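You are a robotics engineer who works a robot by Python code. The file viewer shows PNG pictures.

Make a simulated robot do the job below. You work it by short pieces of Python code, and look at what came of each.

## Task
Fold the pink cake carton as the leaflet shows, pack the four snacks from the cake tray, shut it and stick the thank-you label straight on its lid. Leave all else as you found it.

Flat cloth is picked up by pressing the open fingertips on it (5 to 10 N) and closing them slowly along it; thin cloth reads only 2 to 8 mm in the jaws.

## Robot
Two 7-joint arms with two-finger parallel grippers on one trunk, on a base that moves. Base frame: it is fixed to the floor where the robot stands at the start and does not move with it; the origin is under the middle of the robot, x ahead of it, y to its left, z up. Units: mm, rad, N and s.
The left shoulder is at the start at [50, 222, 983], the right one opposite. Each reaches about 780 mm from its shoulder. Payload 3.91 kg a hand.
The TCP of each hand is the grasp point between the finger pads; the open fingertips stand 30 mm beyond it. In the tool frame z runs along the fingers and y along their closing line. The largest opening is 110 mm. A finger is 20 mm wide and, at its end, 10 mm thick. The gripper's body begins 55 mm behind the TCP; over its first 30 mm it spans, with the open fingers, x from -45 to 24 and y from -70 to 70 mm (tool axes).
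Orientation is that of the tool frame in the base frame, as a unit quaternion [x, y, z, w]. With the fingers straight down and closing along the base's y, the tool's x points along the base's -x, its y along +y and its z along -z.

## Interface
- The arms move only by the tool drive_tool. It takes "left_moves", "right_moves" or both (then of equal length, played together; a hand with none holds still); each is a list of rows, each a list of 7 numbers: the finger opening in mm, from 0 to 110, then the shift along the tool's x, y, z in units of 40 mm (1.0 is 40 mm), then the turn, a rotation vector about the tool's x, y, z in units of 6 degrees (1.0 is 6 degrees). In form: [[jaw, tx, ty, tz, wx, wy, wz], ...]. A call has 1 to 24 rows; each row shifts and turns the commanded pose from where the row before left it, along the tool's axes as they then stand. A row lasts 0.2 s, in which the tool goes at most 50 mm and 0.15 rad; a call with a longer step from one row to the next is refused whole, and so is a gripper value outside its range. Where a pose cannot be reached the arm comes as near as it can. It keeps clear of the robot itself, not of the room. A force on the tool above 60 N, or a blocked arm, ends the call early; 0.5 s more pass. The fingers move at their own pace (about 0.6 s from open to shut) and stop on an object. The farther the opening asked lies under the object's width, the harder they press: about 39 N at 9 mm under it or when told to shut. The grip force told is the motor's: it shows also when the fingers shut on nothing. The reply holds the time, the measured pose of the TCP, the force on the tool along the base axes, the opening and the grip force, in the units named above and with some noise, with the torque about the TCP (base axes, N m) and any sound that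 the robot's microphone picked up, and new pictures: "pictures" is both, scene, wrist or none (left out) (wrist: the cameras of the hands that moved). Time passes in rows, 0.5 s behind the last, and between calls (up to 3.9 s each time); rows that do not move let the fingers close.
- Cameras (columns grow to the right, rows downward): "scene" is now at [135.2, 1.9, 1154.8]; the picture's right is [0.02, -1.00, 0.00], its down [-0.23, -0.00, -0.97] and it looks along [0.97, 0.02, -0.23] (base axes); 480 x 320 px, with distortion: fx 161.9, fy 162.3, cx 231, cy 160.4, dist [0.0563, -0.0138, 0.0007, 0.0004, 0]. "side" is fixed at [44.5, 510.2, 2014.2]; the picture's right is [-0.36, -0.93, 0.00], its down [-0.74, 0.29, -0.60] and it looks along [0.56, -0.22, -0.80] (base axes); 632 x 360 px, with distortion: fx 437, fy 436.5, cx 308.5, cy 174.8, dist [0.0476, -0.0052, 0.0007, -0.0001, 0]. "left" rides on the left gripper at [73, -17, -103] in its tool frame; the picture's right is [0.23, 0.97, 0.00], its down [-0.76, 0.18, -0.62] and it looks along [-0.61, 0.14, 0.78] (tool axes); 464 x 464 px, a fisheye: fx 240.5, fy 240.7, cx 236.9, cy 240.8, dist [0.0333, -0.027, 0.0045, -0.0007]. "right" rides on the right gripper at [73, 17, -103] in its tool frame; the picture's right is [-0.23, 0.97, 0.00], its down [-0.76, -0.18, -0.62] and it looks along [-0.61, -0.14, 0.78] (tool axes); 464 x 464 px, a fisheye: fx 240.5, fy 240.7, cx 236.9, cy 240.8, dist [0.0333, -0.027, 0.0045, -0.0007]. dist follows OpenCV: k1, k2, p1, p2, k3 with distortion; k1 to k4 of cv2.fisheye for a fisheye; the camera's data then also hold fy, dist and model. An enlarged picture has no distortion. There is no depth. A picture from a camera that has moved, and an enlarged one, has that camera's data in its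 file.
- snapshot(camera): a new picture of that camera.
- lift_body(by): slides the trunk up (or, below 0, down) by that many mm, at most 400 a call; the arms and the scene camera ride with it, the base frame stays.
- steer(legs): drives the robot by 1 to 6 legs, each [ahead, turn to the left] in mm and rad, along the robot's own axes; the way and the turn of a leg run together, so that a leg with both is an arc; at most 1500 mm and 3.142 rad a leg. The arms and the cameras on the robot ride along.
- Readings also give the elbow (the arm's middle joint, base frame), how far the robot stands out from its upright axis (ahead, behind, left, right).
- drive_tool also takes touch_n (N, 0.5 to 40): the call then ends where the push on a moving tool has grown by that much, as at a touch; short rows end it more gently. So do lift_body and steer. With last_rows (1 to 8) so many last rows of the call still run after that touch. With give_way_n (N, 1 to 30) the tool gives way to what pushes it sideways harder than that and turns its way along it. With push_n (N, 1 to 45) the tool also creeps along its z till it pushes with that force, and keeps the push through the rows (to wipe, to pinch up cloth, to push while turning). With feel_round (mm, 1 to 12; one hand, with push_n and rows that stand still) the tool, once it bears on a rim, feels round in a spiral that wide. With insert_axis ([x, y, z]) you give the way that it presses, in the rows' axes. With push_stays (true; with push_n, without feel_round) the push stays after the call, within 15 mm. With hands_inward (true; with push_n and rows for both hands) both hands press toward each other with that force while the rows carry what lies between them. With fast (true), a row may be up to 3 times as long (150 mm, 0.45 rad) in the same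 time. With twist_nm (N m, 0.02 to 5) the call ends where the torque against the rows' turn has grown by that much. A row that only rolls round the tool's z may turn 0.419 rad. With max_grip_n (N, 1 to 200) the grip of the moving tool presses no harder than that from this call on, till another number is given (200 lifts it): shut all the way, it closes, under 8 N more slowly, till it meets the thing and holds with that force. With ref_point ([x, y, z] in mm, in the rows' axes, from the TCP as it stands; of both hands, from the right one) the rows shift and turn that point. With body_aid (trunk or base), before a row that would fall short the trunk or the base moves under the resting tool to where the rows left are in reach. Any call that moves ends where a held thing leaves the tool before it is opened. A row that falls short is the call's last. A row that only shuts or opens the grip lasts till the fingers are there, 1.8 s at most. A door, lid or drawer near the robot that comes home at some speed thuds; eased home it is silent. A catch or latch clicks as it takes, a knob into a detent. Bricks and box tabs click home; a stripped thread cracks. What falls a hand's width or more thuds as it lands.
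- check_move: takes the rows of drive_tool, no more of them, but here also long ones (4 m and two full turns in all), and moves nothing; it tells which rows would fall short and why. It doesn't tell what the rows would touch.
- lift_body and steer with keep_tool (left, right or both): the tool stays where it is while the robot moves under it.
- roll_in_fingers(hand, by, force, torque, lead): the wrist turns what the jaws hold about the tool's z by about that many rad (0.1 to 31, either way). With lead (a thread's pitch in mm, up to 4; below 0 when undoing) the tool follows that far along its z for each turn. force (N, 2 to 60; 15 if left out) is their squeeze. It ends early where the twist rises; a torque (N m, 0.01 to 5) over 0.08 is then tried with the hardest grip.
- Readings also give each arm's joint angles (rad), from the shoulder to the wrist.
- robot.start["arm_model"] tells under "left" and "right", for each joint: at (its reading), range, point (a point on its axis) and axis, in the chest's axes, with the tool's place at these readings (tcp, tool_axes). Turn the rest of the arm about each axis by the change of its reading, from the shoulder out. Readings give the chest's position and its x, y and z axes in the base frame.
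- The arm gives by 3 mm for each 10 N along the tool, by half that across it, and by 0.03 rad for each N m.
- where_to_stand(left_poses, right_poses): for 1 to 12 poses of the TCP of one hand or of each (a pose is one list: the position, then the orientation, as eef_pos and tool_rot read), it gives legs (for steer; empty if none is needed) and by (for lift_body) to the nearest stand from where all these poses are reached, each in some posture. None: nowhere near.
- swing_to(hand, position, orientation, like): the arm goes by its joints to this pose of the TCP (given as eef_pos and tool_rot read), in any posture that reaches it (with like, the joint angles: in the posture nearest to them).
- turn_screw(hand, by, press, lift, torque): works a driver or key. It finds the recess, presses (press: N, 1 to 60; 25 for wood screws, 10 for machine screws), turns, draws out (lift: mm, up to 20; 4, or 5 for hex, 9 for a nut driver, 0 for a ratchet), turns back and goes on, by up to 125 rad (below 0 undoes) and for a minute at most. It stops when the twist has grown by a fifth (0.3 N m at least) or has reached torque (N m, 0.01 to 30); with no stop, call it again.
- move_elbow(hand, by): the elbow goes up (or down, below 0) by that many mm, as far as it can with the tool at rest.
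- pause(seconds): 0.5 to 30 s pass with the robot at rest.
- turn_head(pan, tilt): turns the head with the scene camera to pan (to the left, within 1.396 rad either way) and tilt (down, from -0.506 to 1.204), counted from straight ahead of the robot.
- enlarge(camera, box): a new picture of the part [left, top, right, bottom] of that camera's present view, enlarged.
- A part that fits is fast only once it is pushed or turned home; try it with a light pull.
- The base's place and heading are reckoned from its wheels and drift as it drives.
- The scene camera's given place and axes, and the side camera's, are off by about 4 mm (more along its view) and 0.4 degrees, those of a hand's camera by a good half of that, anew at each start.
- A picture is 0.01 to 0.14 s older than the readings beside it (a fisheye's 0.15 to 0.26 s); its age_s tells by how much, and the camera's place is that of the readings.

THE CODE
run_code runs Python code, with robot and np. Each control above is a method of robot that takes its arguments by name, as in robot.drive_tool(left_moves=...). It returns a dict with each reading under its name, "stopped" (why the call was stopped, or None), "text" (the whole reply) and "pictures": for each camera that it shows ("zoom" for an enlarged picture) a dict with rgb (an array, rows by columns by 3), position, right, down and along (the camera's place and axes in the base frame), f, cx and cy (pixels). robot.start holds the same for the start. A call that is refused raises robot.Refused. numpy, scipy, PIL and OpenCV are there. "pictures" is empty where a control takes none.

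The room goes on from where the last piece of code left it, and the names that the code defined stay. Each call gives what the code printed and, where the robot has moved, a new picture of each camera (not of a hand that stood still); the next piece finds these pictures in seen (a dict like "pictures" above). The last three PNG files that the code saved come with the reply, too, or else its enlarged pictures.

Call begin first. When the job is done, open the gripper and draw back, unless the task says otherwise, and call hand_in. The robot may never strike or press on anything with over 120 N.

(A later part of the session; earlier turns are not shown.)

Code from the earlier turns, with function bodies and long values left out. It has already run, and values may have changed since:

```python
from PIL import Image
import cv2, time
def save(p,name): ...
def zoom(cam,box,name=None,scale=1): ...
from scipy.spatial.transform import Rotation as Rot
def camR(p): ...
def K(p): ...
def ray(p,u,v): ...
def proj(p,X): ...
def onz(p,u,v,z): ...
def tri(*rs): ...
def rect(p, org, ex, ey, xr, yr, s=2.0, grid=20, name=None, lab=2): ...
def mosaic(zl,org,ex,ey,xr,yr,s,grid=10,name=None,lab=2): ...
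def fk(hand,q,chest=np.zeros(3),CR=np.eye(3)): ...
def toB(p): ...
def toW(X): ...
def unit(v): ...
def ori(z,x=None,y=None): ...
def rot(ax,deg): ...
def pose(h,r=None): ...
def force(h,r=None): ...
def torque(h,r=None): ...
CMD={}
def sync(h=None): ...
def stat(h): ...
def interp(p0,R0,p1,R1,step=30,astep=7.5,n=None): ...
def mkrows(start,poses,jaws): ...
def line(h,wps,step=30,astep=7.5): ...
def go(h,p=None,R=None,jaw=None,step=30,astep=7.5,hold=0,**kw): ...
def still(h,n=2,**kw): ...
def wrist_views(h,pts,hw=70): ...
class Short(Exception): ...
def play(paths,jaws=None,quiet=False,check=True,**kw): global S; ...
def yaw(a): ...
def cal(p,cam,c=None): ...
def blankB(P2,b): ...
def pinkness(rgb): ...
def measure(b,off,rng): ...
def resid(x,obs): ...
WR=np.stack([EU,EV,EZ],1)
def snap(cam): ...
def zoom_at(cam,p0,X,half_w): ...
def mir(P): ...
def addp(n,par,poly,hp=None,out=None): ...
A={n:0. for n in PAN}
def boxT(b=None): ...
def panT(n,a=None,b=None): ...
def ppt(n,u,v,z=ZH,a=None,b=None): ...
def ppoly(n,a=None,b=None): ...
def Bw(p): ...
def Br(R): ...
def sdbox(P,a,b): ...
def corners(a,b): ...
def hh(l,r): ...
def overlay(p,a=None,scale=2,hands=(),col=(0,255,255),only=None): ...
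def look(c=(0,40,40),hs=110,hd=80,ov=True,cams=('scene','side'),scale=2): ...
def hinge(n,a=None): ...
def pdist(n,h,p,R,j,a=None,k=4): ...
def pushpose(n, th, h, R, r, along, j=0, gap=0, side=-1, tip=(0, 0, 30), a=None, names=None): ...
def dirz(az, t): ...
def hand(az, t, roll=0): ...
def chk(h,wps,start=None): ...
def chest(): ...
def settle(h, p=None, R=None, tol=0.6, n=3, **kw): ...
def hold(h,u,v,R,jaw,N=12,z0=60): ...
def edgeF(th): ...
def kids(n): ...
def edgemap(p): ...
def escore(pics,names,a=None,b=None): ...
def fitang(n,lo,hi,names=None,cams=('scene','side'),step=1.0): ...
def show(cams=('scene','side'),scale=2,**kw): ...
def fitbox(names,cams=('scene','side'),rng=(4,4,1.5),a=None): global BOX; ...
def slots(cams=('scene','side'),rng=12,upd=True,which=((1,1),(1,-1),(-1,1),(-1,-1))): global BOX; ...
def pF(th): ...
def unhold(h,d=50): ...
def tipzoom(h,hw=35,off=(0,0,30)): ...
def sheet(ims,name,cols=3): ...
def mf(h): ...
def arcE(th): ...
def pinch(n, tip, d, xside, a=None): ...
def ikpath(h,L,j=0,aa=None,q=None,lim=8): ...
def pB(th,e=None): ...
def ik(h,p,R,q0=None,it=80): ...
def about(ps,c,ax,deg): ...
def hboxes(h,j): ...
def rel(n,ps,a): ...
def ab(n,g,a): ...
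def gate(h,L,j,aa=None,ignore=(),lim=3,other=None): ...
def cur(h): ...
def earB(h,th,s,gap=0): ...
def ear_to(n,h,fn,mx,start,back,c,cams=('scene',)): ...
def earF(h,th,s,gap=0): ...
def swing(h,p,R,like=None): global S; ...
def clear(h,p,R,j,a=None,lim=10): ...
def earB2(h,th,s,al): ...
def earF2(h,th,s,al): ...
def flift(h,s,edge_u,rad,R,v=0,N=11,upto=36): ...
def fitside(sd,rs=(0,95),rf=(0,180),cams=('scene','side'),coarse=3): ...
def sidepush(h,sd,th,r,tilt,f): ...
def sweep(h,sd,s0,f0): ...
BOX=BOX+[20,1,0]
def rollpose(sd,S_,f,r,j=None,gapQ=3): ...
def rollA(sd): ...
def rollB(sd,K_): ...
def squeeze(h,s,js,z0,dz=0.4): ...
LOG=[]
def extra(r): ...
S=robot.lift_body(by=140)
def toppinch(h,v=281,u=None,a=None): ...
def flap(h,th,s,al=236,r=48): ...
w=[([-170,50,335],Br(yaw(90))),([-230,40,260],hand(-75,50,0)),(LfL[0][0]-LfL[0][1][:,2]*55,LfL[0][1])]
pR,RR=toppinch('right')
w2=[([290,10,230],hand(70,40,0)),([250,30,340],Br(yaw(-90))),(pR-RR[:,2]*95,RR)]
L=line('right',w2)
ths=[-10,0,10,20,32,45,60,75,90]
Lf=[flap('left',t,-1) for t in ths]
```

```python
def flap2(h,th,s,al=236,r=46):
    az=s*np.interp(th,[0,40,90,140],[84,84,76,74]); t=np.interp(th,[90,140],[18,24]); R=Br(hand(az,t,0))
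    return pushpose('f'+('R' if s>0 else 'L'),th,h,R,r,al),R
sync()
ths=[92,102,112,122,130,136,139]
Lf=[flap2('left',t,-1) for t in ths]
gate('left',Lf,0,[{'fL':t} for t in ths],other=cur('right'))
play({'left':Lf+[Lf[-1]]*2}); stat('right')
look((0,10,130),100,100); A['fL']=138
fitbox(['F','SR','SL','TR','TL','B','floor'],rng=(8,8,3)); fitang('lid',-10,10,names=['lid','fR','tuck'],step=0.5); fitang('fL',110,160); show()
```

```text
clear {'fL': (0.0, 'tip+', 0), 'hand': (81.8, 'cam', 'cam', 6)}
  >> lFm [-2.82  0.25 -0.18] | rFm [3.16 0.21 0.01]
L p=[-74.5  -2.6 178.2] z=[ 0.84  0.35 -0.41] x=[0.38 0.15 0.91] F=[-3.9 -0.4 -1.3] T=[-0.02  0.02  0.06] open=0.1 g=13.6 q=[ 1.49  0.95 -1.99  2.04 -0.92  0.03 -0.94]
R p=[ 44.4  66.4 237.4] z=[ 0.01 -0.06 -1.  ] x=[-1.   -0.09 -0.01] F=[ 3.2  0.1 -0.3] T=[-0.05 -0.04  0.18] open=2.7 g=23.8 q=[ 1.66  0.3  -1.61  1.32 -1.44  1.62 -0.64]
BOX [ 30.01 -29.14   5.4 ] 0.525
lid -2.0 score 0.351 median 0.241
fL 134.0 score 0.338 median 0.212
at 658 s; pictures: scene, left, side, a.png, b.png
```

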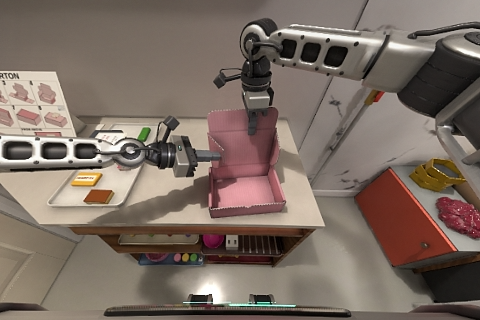

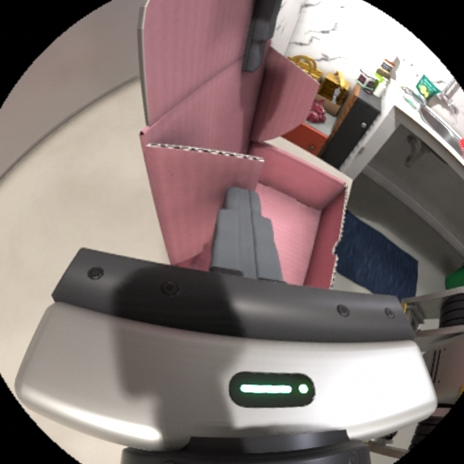

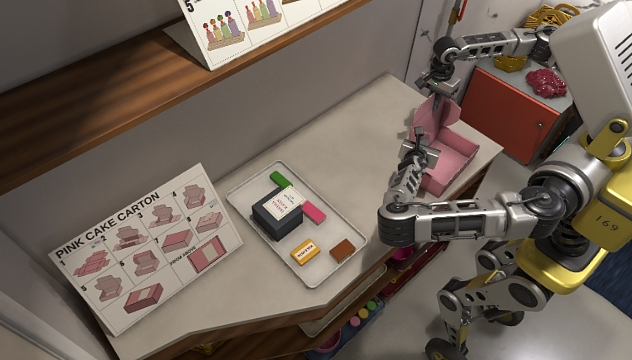

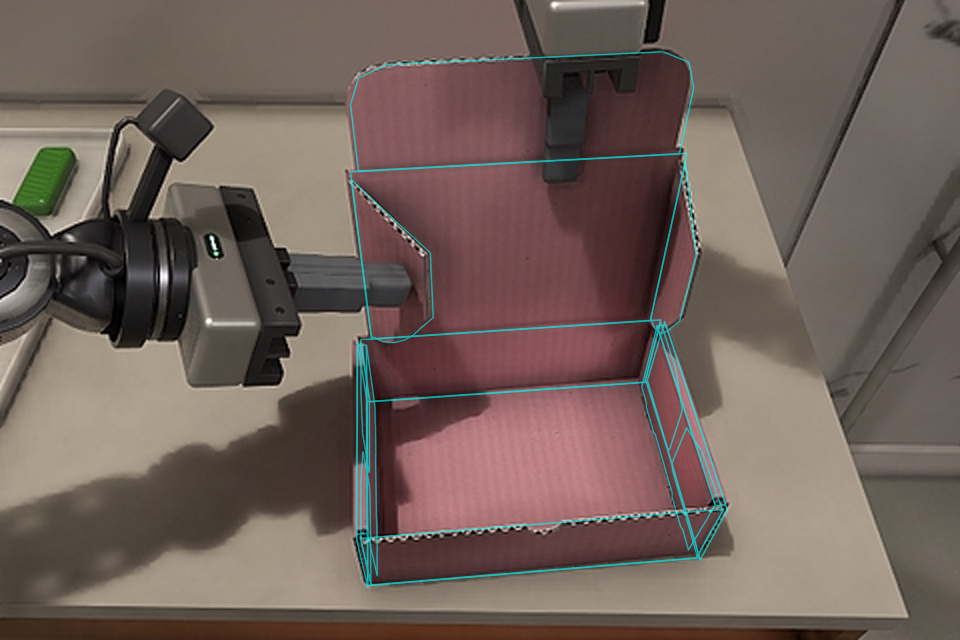

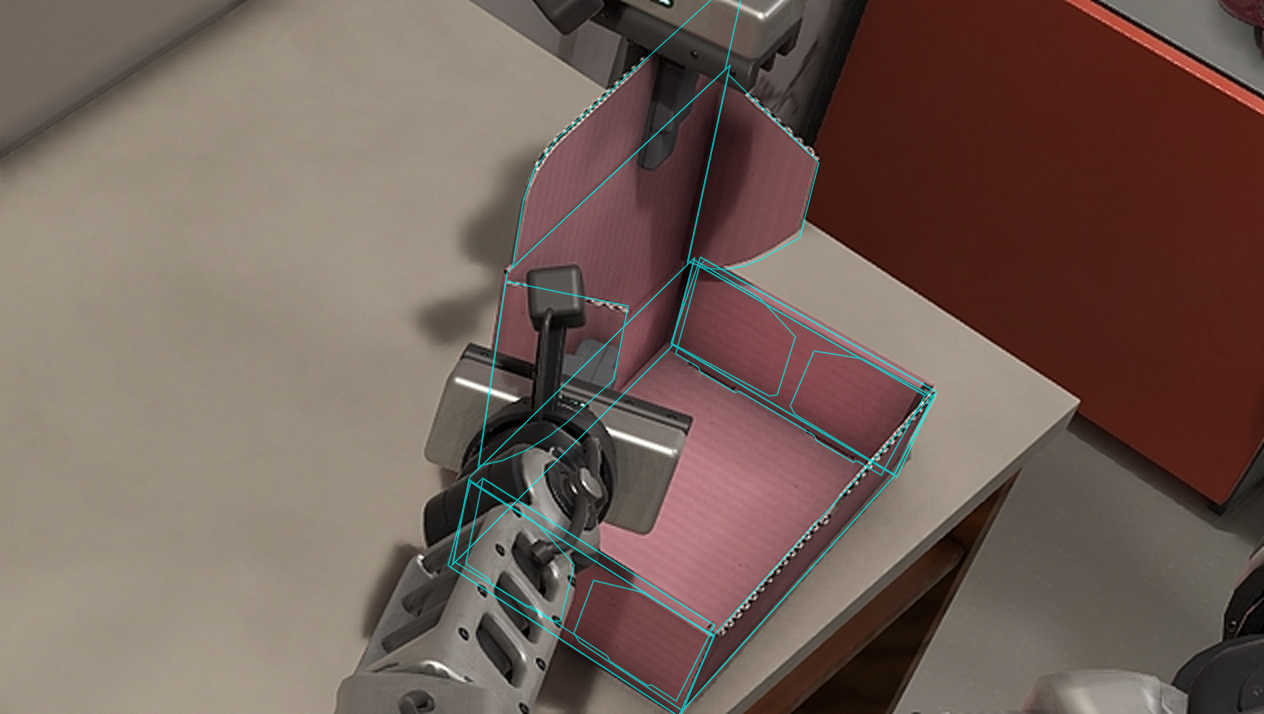

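```python
sync()
print(flap2('left',134,-1)[0].round(1), flap2('left',138,-1)[0].round(1), CMD['left'][0].round(1))
d=flap2('left',138,-1)[0]-flap2('left',134,-1)[0]
go('left',CMD['left'][0]+d,hold=2,quiet=True)
Lb=[flap2('left',t,-1) for t in (130,118,106,94,82,72)]
play({'left':Lb+[Lb[-1]]*2}); stat('right')
look((0,10,130),100,100)
fitbox(['F','SR','SL','TR','TL','B','floor'],rng=(8,8,3)); fitang('lid',-10,10,names=['lid','fR','tuck'],step=0.5); fitang('fL',70,120,cams=('side',)); show()
```

```text
[-76.8   0.  177.9] [-74.5   1.8 178. ] [-74.5  -2.6 178.2]
  >> lFm [-3.7  -0.09  0.28] | rFm [ 3.35 -0.55  0.33]
  >> lFm [-0.35 -0.33 -0.27] | rFm [-0.38 -0.03  0.56]
L p=[-124.6   -3.2  173.8] z=[ 0.91  0.27 -0.3 ] x=[0.29 0.08 0.95] F=[0.5 0.2 0.6] T=[ 0.01 -0.    0.02] open=0.1 g=13.4 q=[ 0.88  1.09 -1.29  1.92 -0.67  0.45 -1.44]
R p=[ 44.8  66.7 237. ] z=[ 0.01 -0.06 -1.  ] x=[-1.   -0.09 -0.  ] F=[-0.7  0.8 -0.8] T=[-0.03  0.03 -0.04] open=2.7 g=23.9 q=[ 1.66  0.3  -1.61  1.32 -1.44  1.62 -0.64]
BOX [ 26.25 -26.9    5.03] 0.576
lid -1.0 score 0.404 median 0.256
fL 91.0 score 0.451 median 0.284
at 660 s; pictures: scene, left, side, a.png, b.png
```

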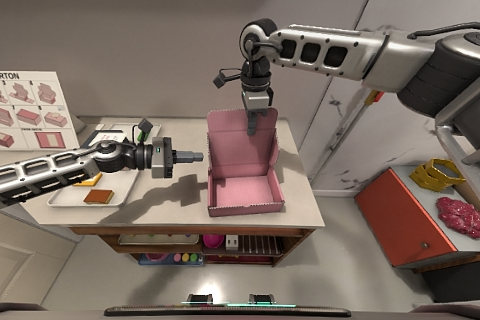

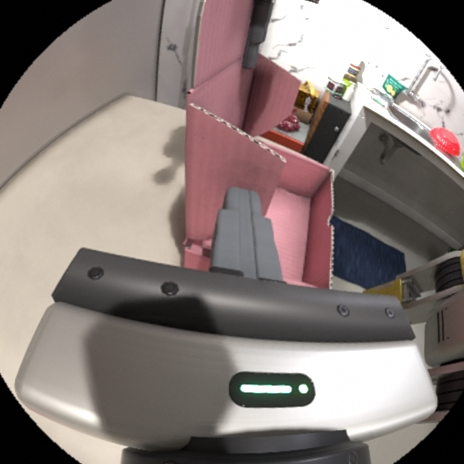

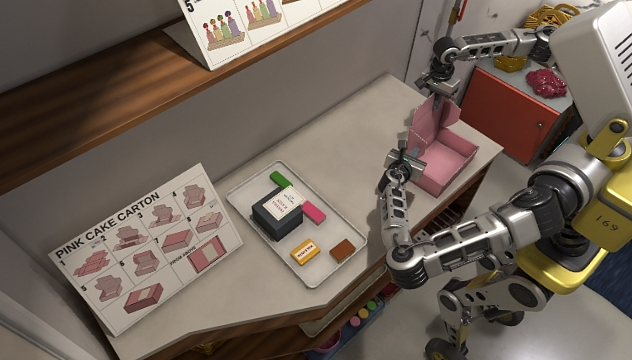

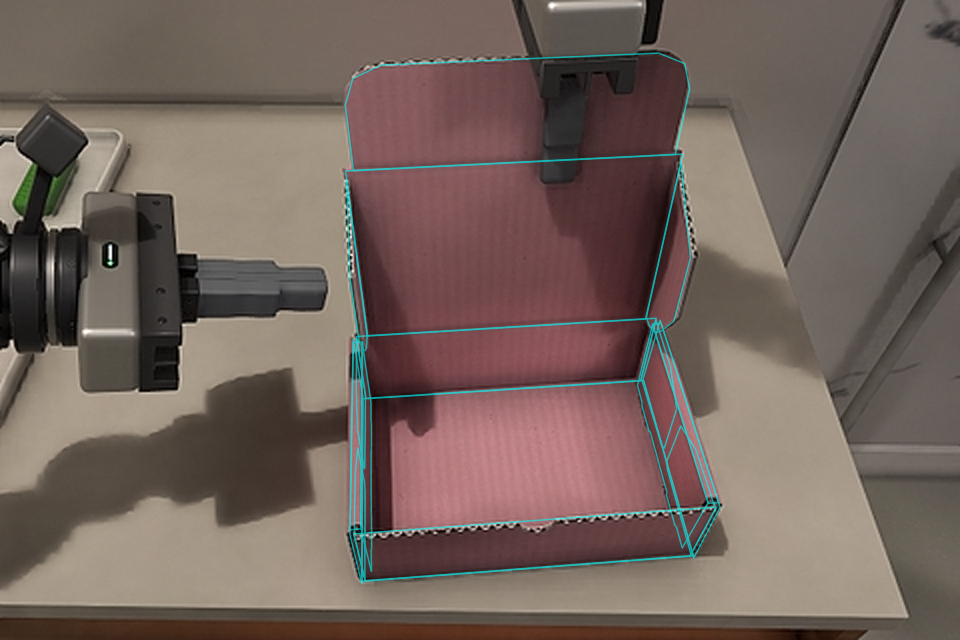

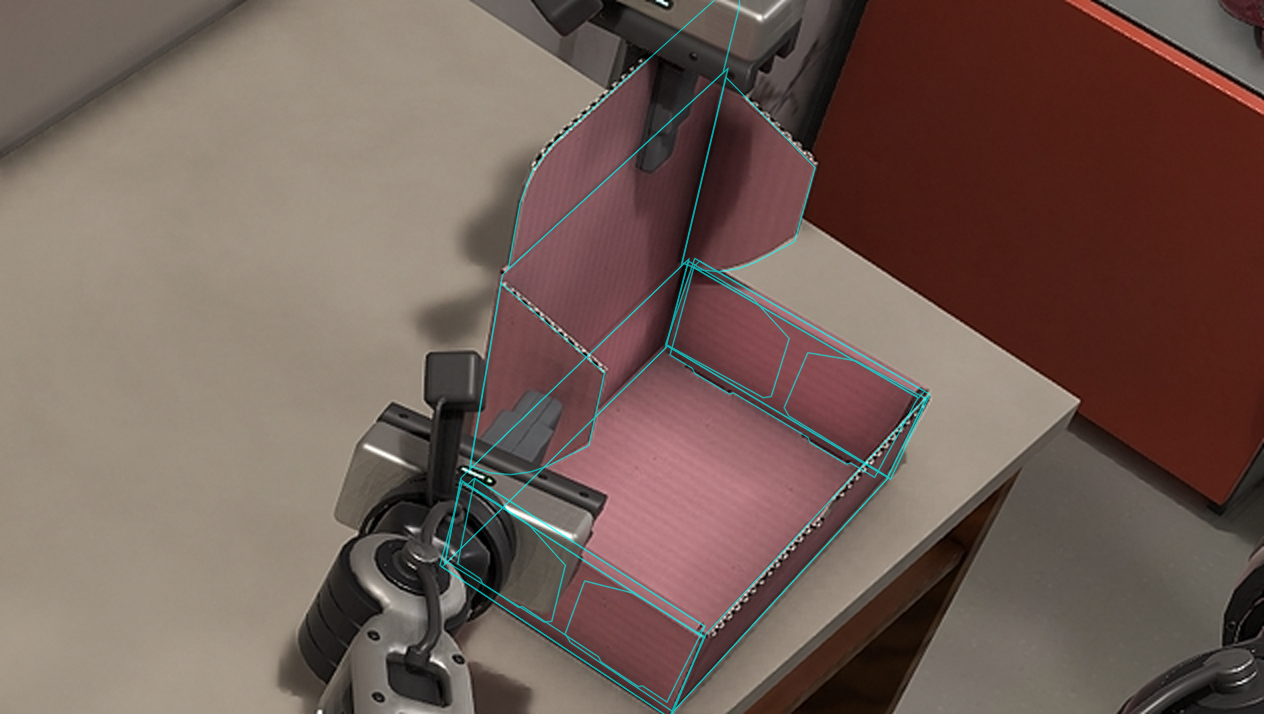

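```python
sync()
Lf=[flap2('left',t,-1) for t in (82,94,106,118,128,136,141,144)]
play({'left':Lf+[Lf[-1]]*2},quiet=True)
look((0,10,130),100,100,cams=('scene',)); b0=BOX.copy()
fitbox(['F','SR','SL','TR','TL','B','floor'],cams=('scene',),rng=(5,5,2)); fitang('fL',115,160,cams=('scene',)); 
Lb=[flap2('left',t,-1) for t in (130,118,106,94,82,72)]; BOX=b0
play({'left':Lb},quiet=True)
go('left',CMD['left'][0]-CMD['left'][1][:,2]*70+[0,0,15])
look((0,10,130),100,100)
fitbox(['F','SR','SL','TR','TL','B','floor'],rng=(6,6,2)); fitang('lid',-10,10,names=['lid','fR','tuck'],step=0.5); fitang('fL',80,110,cams=('side',),step=0.5); fitang('fR',80,110,step=0.5); show()
```

```text
>> lFm [-2.53 -1.04 -0.03] | rFm [2.54 1.29 0.39]
BOX [ 27.5  -27.37   6.53] 0.584
fL 138.0 score 0.391 median 0.337
L p=[-189.7  -29.5  212.5] z=[ 0.91  0.29 -0.31] x=[0.29 0.1  0.95] F=[ 0.7 -0.2 -0.5] T=[-0.03  0.03  0.01] open=0.1 g=14.2 q=[ 0.75  1.33 -1.1   2.02 -0.54  0.58 -1.49]
BOX [ 26.8  -26.72   5.03] 0.577
lid -1.0 score 0.39 median 0.249
fL 94.5 score 0.424 median 0.324
fR 93.0 score 0.556 median 0.45
at 665 s; pictures: scene, left, side, a.png, b.png
```

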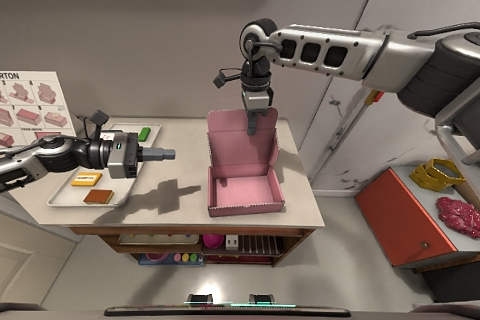

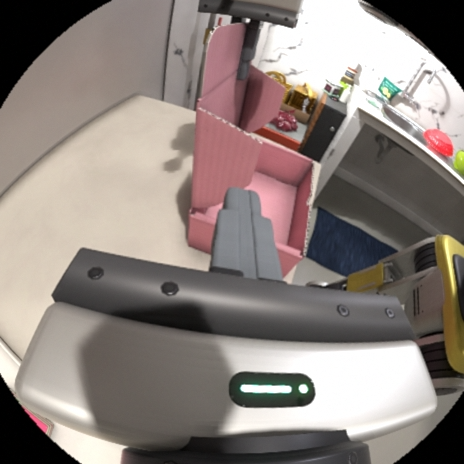

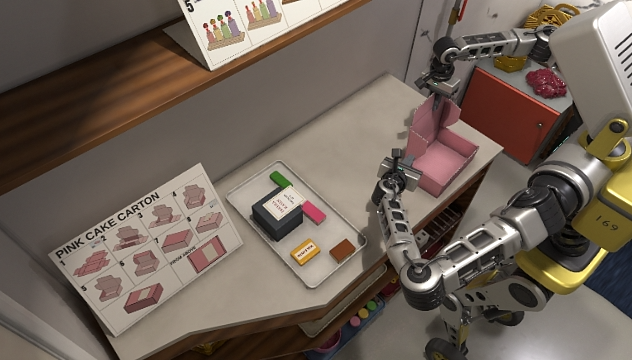

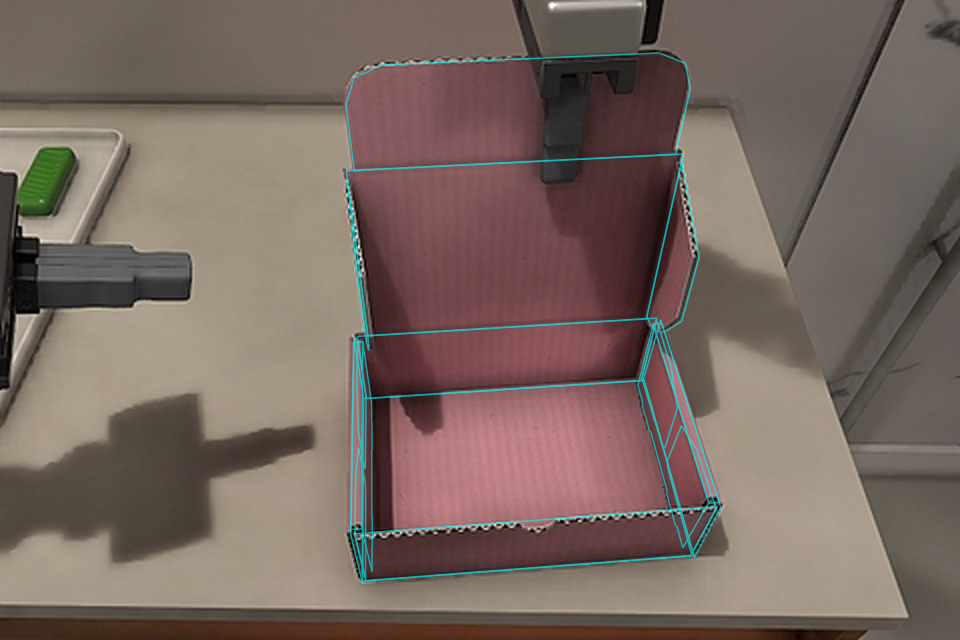

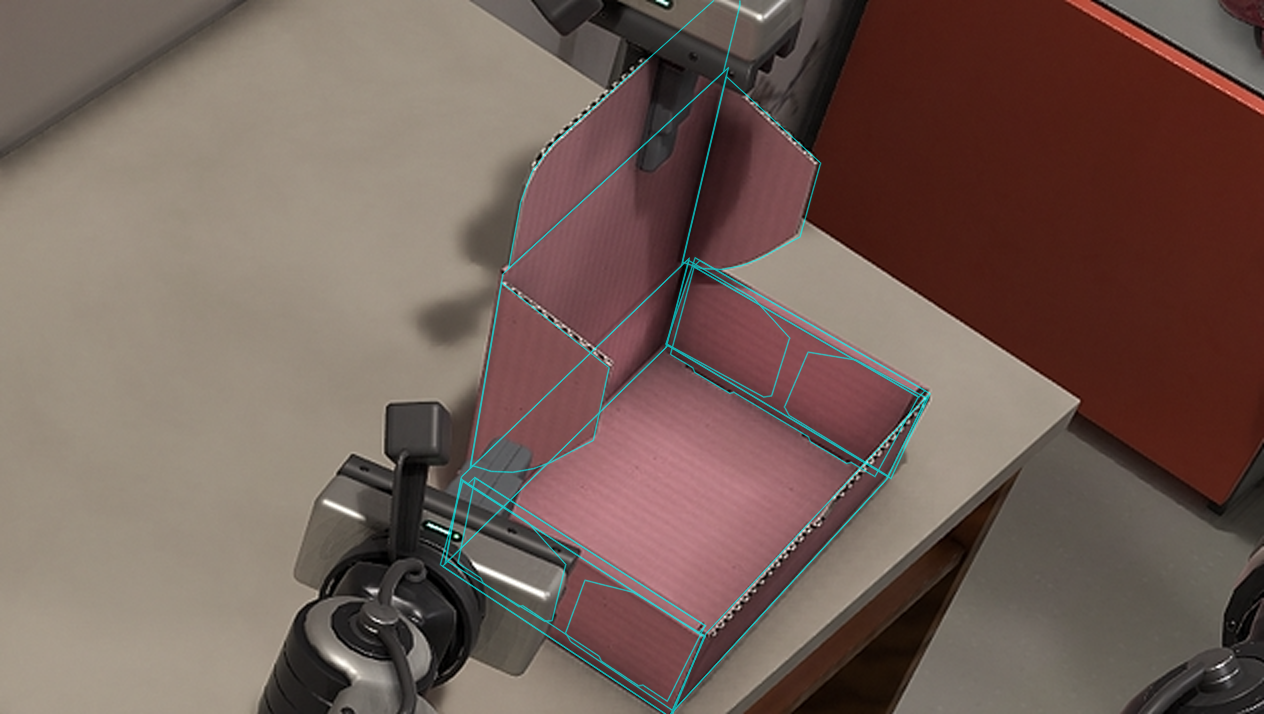

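```python
p0=snap('side')
za=cal(robot.enlarge(camera='side',box=[222,155,378,295])['pictures']['zoom'],'side'); print(za['rgb'].shape)
Image.fromarray(cv2.resize(za['rgb'],None,fx=2,fy=2,interpolation=cv2.INTER_CUBIC)).save('a.png')
zb=cal(robot.enlarge(camera='side',box=[150,195,256,290])['pictures']['zoom'],'side')
Image.fromarray(cv2.resize(zb['rgb'],None,fx=2,fy=2,interpolation=cv2.INTER_CUBIC)).save('b.png')
zc=cal(robot.enlarge(camera='side',box=[85,235,191,330])['pictures']['zoom'],'side')
Image.fromarray(cv2.resize(zc['rgb'],None,fx=2,fy=2,interpolation=cv2.INTER_CUBIC)).save('c.png')
```

```text
(357, 632, 3)
at 665 s; pictures: a.png, b.png, c.png
```

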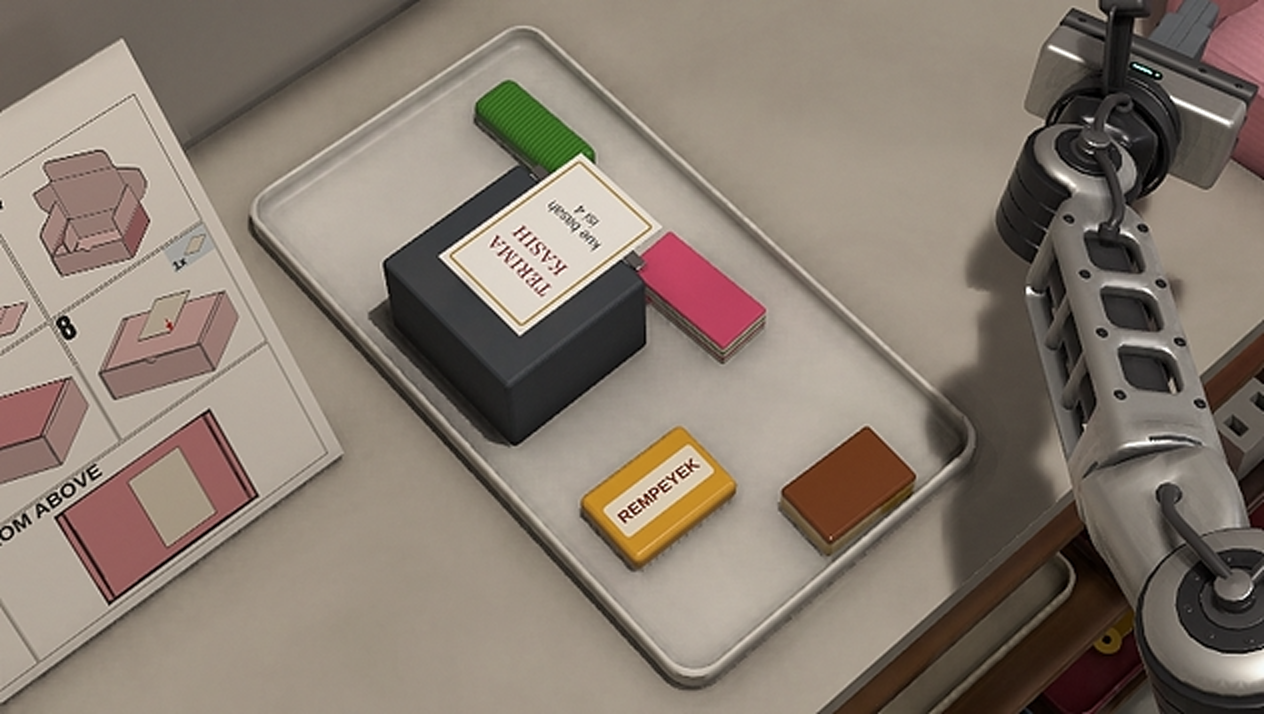

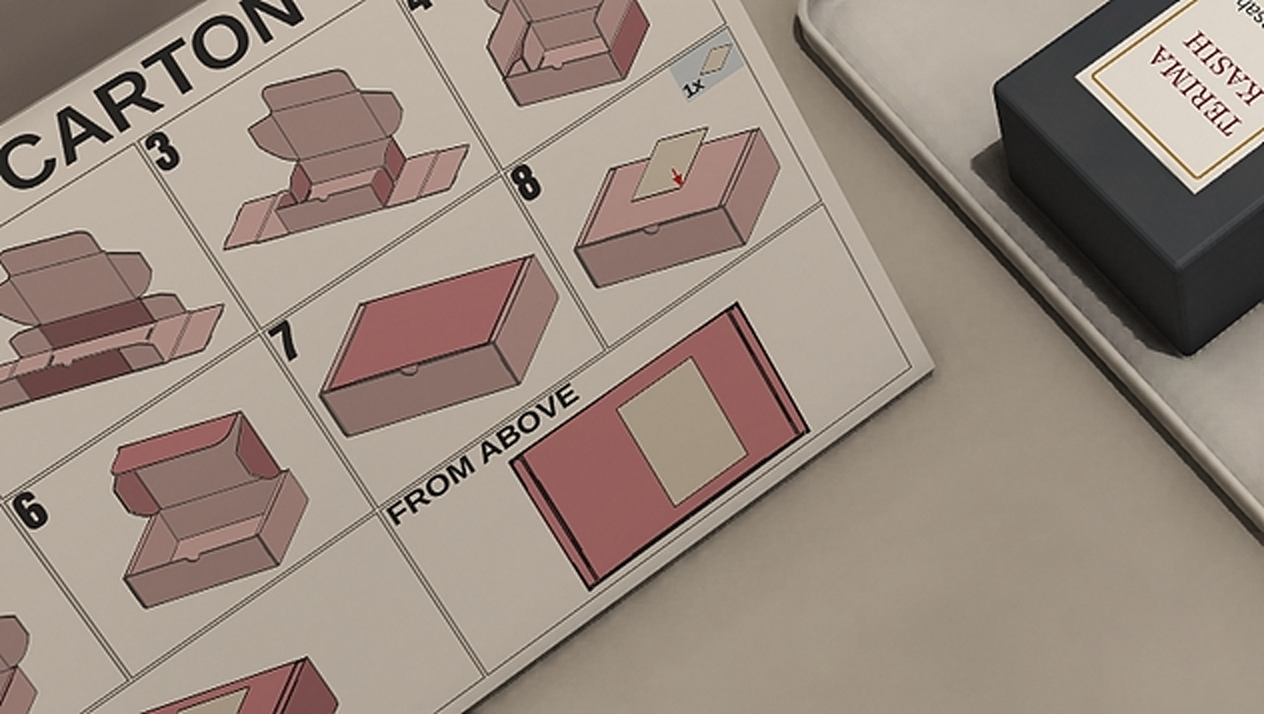

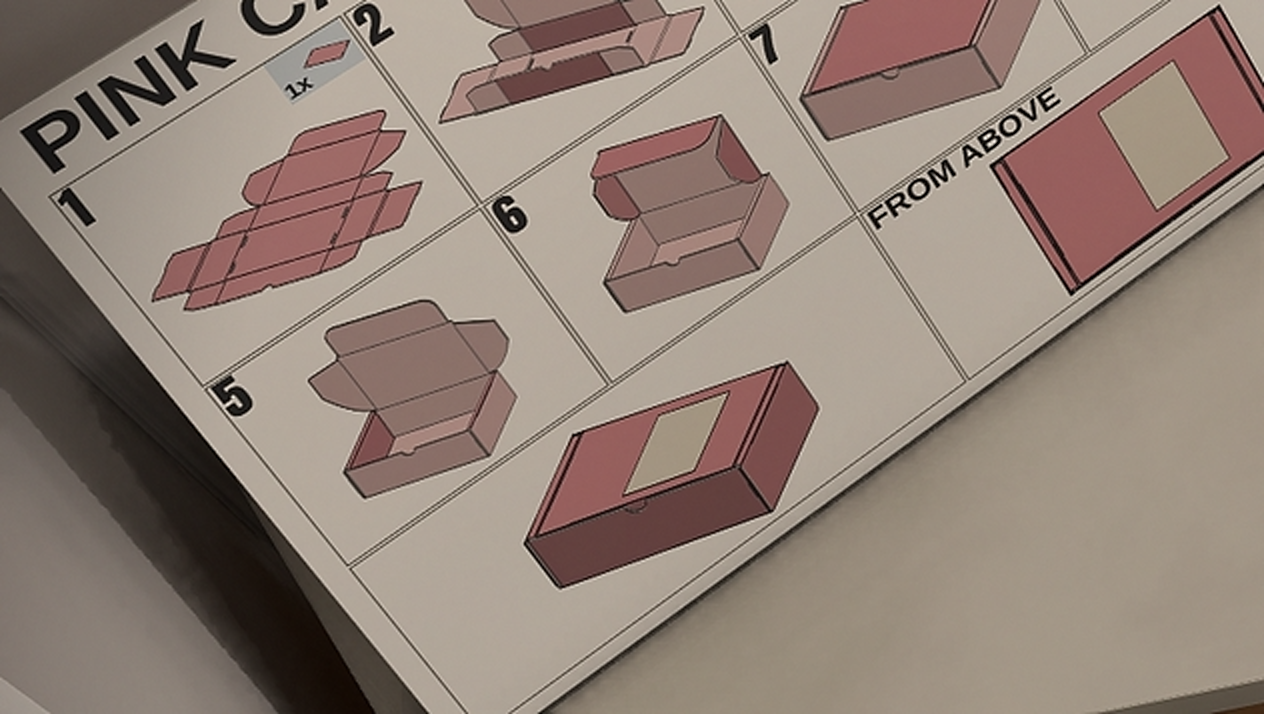

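```python
src=np.float32([[511,462],[738,303],[809,431],[590,590]]); dst=np.float32([[-113.5,75],[113.5,75],[113.5,-75],[-113.5,-75]])
H=cv2.getPerspectiveTransform(src,dst)
lab=cv2.perspectiveTransform(np.float32([[[616,409],[692,357],[748,453],[675,507]]]),H)[0]; print(lab.round(1),lab.mean(0))
M=np.array([[4,0,500],[0,-4,350],[0,0,1.]])@H
Image.fromarray(cv2.warpPerspective(cv2.resize(zb['rgb'],None,fx=2,fy=2,interpolation=cv2.INTER_CUBIC),M,(1000,700),flags=cv2.INTER_CUBIC)).save('a.png')
EU=WR[:,0]; EV=WR[:,1]
rect(za,toB([0,0,22]),EU,EV,(-640,-330),(-100,420),s=2,grid=20,name='b.png')
```

```text
[[-18.8  58.3]
 [ 57.3  57.2]
 [ 58.3 -56.1]
 [-18.  -57.1]] [19.69  0.56]
at 665 s; pictures: a.png, b.png
```

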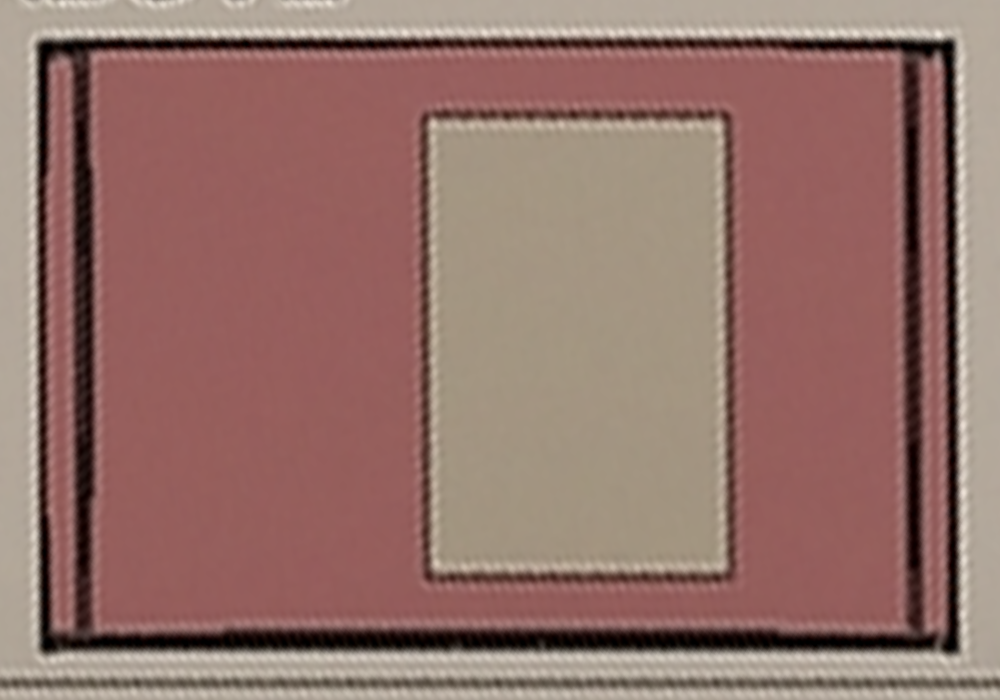

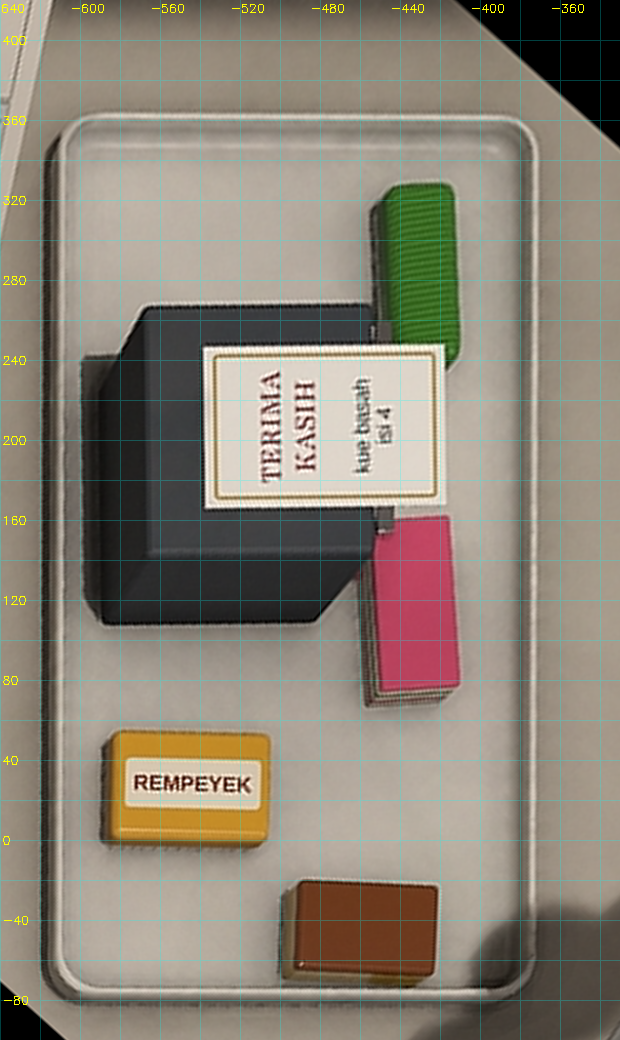

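```python
print(LOG[-1]); print([k for k in S.keys()])
def pq(p,R): return toB(p).tolist()+Rot.from_matrix(WR@R).as_quat().tolist()
for nm,p,R in [('green',[-430,280,35],yaw(0)),('green180',[-430,280,35],yaw(180)),('green t75',[-430,280,35],hand(0,75,0)),('pink',[-435,115,35],yaw(0)),('pink t75',[-435,115,35],hand(0,75,180)),('yellow',[-545,27,35],yaw(0)),('brown',[-457,-45,35],yaw(0)),('label',[-440,175,75],hand(90,10,90))]:
    r=robot.where_to_stand(left_poses=[pq(np.array(p,float),R)]); print(nm,r['text'])
```

```text
time: 665.3
left_eef_pos: [702.5, -50.4, 1012.7]
left_tool_rot: [0.728, -0.352, 0.528, 0.258]
left_force: [0.1, -0.7, -0.5]
left_ft_torque: [0.02, 0.04, 0.01]
left_opening: 0.1
left_grip_force: 14.2
left_joint angles: [0.754, 1.335, -1.101, 2.018, -0.543, 0.583, -1.491]
left_elbow: [321.2, 160.1, 1140.4]
right_eef_pos: [874.8, -235.2, 1037.9]
right_tool_rot: [0.531, 0.847, -0.026, -0.013]
right_force: [0.8, 0.3, 0.0]
right_ft_torque: [0.02, 0.0, -0.03]
right_opening: 2.7
right_grip_force: 24.1
right_joint angles: [1.663, 0.3, -1.611, 1.323, -1.438, 1.62, -0.635]
right_elbow: [811.8, -508.5, 1224.3]
left joints allow a turn about the tool's z of: [1.92, -5.061]
trunk travel left (down, up): [-438.0, 45.0]
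robot x, y, heading: [392.2, -358.1, 0.362]
stands out: [559.0, 293.0, 573.0, 353.0]
chest position: [391.5, -356.6, 1196.5]
chest axes: [[0.9346, 0.3558, 0.0], [-0.3558, 0.9346, 0.0], [0.0, 0.0, 1.0]]
head pan, tilt: [0.0, 0.85]
['stopped', 'text', 'time', 'left_eef_pos', 'left_tool_rot', 'left_force', 'left_ft_torque', 'left_opening', 'left_grip_force', 'left_joint angles', 'left_elbow', 'right_eef_pos', 'right_tool_rot', 'right_force', 'right_ft_torque', 'right_opening', 'right_grip_force', 'right_joint angles', 'right_elbow', "left joints allow a turn about the tool's z of", 'trunk travel left (down, up)', 'robot x, y, heading', 'stands out', 'chest position', 'chest axes', 'head pan, tilt', 'pictures']
green legs: None
by: None
green180 legs: None
by: None
green t75 legs: [[0.0, -1.326], [-309.2, 0.0], [0.0, 0.279]]
by: -200.0
pink legs: [[0.0, -1.25], [-237.2, 0.0], [0.0, 0.726]]
by: -100.0
pink t75 legs: []
by: -200.0
yellow legs: [[0.0, -1.107], [-167.7, 0.0], [0.0, 0.845]]
by: -100.0
brown legs: []
by: 0.0
label legs: [[0.0, -1.107], [-167.7, 0.0], [0.0, 0.059]]
by: -200.0
at 665 s; pictures: scene, side
```

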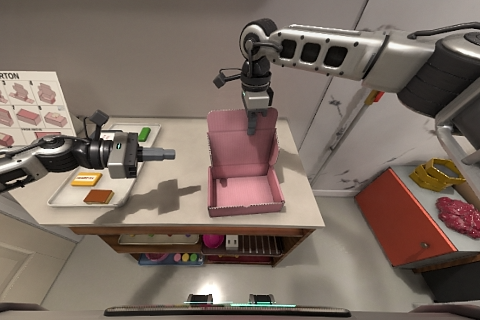

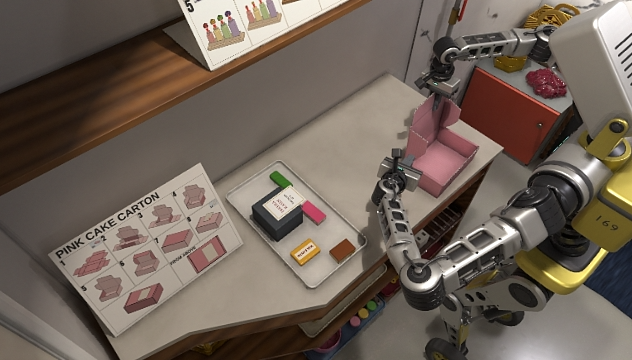

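```python
sync()
Rb=Br(hand(-88,18,0))
def backstop(u,z,R,gap=0.5):
    # closed left fingers behind the back wall, tip at box-u, height z
    p=Bw([u,120,z])-R@[0,0,30]; n=Br(np.eye(3))[:,1]
    for it in range(60):
        d=min(pdist(m,'left',p,R,0,None) for m in ('B','lid','fL','SL','TL'))-gap
        if d<0.1: break
        p=p-n*d*0.9
    return p
pb=backstop(-45,40,Rb); print(pb)
nb=Br(np.eye(3))[:,1]
wl=[([-215,60,190],Rb),(pb+nb*25-Rb[:,2]*90,Rb),(pb+nb*20,Rb),(pb+nb*4,Rb)]
print(chk('left',wl)); gate('left',line('left',wl),0,other=cur('right'))
pT=lambda t: pinch('tuck',(25,309.5),(0,-1),(-1,0),{'tuck':t})
Lt=[pT(t) for t in range(0,97,8)]
print(chk('right',Lt)); gate('right',Lt,2.1,[{'tuck':t} for t in range(0,97,8)],ignore=('tuck',),other=(pb,Rb,0))
print(Lt[0][0],Lt[-1][0])
```

```text
[-54.82  62.07  49.27]
every row is in reach
clear {'hand': (146.1, 'cam', 'tip+', 12), 'B': (4.5, 'fin+', 12), 'lid': (6.2, 'fin+', 12), 'eBL': (4.5, 'fin+', 12), 'SL': (6.7, 'bar', 11), 'TL': (6.7, 'bar', 11), 'IL': (10.6, 'fin+', 12), 'fL': (7.9, 'fin+', 12)}
right hand would fall short: row 12, 13 (row 12: joint 3, 5 at its end (1 is at the shoulder); short by 3.0 mm and 0.07 rad; another posture of the arm reaches the last pose; with body_aid the robot looks for a place from which the rows are in reach)
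clear {'hand': (144.8, 'bar', 'bar', 12)}
[ 43.7   66.37 265.98] [ 48.2   15.25 216.42]
at 665 s; pictures: scene, side
```

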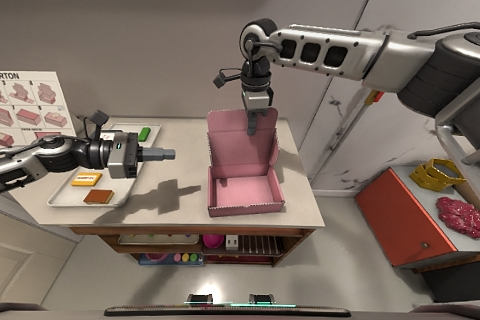

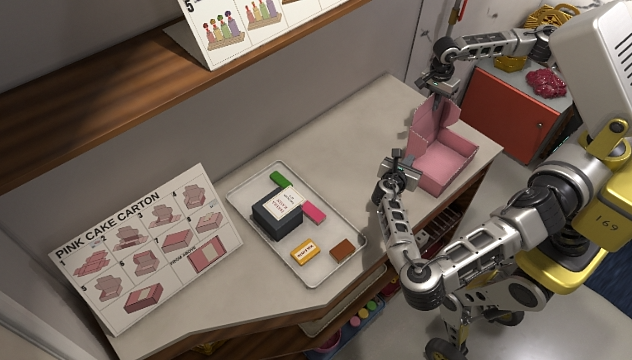

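```python
for g in (-15,10,20,30):
  for u in (35,):
    c,s=np.cos(np.radians(g)),np.sin(np.radians(g))
    pT=lambda t: pinch('tuck',(u,312),(-s,-c),(-c,s),{'tuck':t})
    Lt=[pT(t) for t in range(0,105,8)]
    print(g,u,chk('right',Lt)[:160]); gate('right',Lt,2.1,[{'tuck':t} for t in range(0,105,8)],ignore=(),other=(pb,Rb,0))
    print({k:v for k,v in clear('right',*Lt[0],20,{'tuck':0},15).items()})
```

```text
-15 35 right hand would fall short: row 14 (row 14: joint 3, 6 at its end (1 is at the shoulder); short by 7.0 mm and 0.122 rad; another posture of the arm reaches the
clear {'tuck': (-0.0, 'tip+', 0), 'hand': (118.4, 'cam', 'cam', 13), 'lid': (13.7, 'tip-', 13)}
{'tuck': (8.9, 'fin+')}
10 35 right hand would fall short: row 10, 11, 12, 13, 14 (row 10: joint 5 at its end (1 is at the shoulder); short by 6.0 mm and 0.122 rad; another posture of the ar
clear {'tuck': (-0.0, 'tip+', 0), 'hand': (150.0, 'tip+', 'bar', 13), 'lid': (14.5, 'tip-', 13)}
{'tuck': (8.9, 'fin+')}
20 35 right hand would fall short: row 10, 11, 12, 13, 14 (row 10: joint 5 at its end (1 is at the shoulder); short by 6.0 mm and 0.122 rad; another posture of the ar
clear {'tuck': (-0.0, 'tip+', 0), 'hand': (157.1, 'cam', 'tip-', 13), 'lid': (12.9, 'tip-', 13)}
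{'tuck': (8.9, 'tip+')}
30 35 every row is in reach
clear {'lid': (11.5, 'tip-', 13), 'tuck': (-0.0, 'tip+', 0), 'hand': (158.0, 'cam', 'tip-', 13), 'fR': (1.4, 'bar', 13)}
{'tuck': (8.9, 'tip+')}
at 665 s; pictures: scene, side
```

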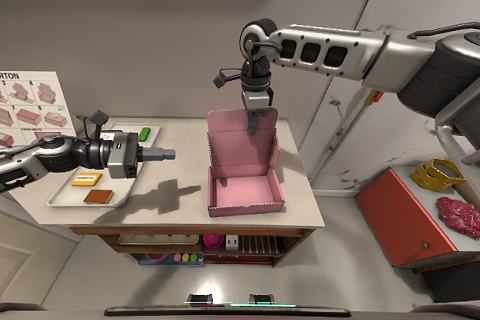

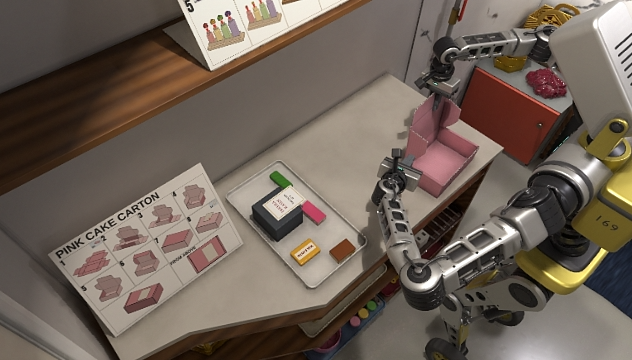

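```python
g=30; c,s=np.cos(np.radians(g)),np.sin(np.radians(g))
pT=lambda t: pinch('tuck',(12,313),(-s,-c),(-c,s),{'tuck':t})
tt=list(range(0,97,6)); Lt=[pT(t) for t in tt]
print(chk('right',Lt)[:160]); gate('right',Lt,2.1,[{'tuck':t} for t in tt],other=(pb,Rb,0))
play({'left':line('left',wl)},{'left':0})
go('left',pb+nb*0.5,Rb,hold=2)
play({'right':[CMD['right']]*4},{'right':22},quiet=True)
p,R=CMD['right']; L=line('right',[(p-R[:,2]*35,R),Lt[0]],step=15)
if gate('right',L,22,[{'tuck':0}]*len(L)):
    play({'right':L}); settle('right',*Lt[0],n=1)
    play({'right':[CMD['right']]*6},{'right':0},max_grip_n=25)
look((0,20,150),110,100)
```

```text
every row is in reach
clear {'tuck': (-0.0, 'tip-', 0), 'hand': (137.4, 'cam', 'tip-', 16), 'lid': (14.2, 'tip-', 16)}
L p=[-54.8  67.   50.5] z=[ 0.94  0.12 -0.31] x=[0.31 0.04 0.95] F=[ 0.   0.  -0.1] T=[-0.   -0.01 -0.02] open=0.1 g=13.5 q=[ 0.78  0.53 -1.2   1.15 -0.72  0.81 -1.73]
  >> lFm [-0.17  0.25  0.  ] | rFm [ 0.25 -0.33  0.03]
L p=[-54.5  63.1  48.5] z=[ 0.94  0.11 -0.31] x=[0.31 0.04 0.95] F=[0.6 0.1 0.3] T=[ 0.03 -0.01 -0.04] open=0.1 g=13.2 q=[ 0.79  0.54 -1.23  1.16 -0.68  0.79 -1.75]
  >> lFm [-0.03 -0.1   0.18] | rFm [ 0.08 -0.15  0.06]
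clear {'lid': (7.8, 'tip-', 0), 'tuck': (7.7, 'tip-', 0)}
R p=[ 44.7  66.4 264.9] z=[-0.49 -0.11 -0.87] x=[-0.87 -0.04  0.5 ] F=[-0.7 -0.2 -0.2] T=[ 0.02 -0.01  0.  ] open=21.5 g=0.0 q=[ 1.51  0.53 -1.38  1.41 -1.23  1.4  -0.77]
R p=[ 47.1  66.7 266.1] z=[-0.5  -0.11 -0.86] x=[-0.86 -0.04  0.5 ] F=[-0.8 -0.3 -0.1] T=[ 0.02 -0.02  0.  ] open=21.5 g=0.1 q=[ 1.51  0.54 -1.37  1.41 -1.23  1.4  -0.78]
  >> lFm [-0.06  0.03 -0.06] | rFm [ 0.03  0.11 -0.08]
R p=[ 47.1  66.2 266. ] z=[-0.5  -0.11 -0.86] x=[-0.86 -0.04  0.5 ] F=[0.2 0.2 0.3] T=[-0.02  0.04  0.01] open=2.4 g=24.3 q=[ 1.51  0.54 -1.37  1.41 -1.23  1.4  -0.78]
at 675 s; pictures: scene, right, left, side, a.png, b.png
```

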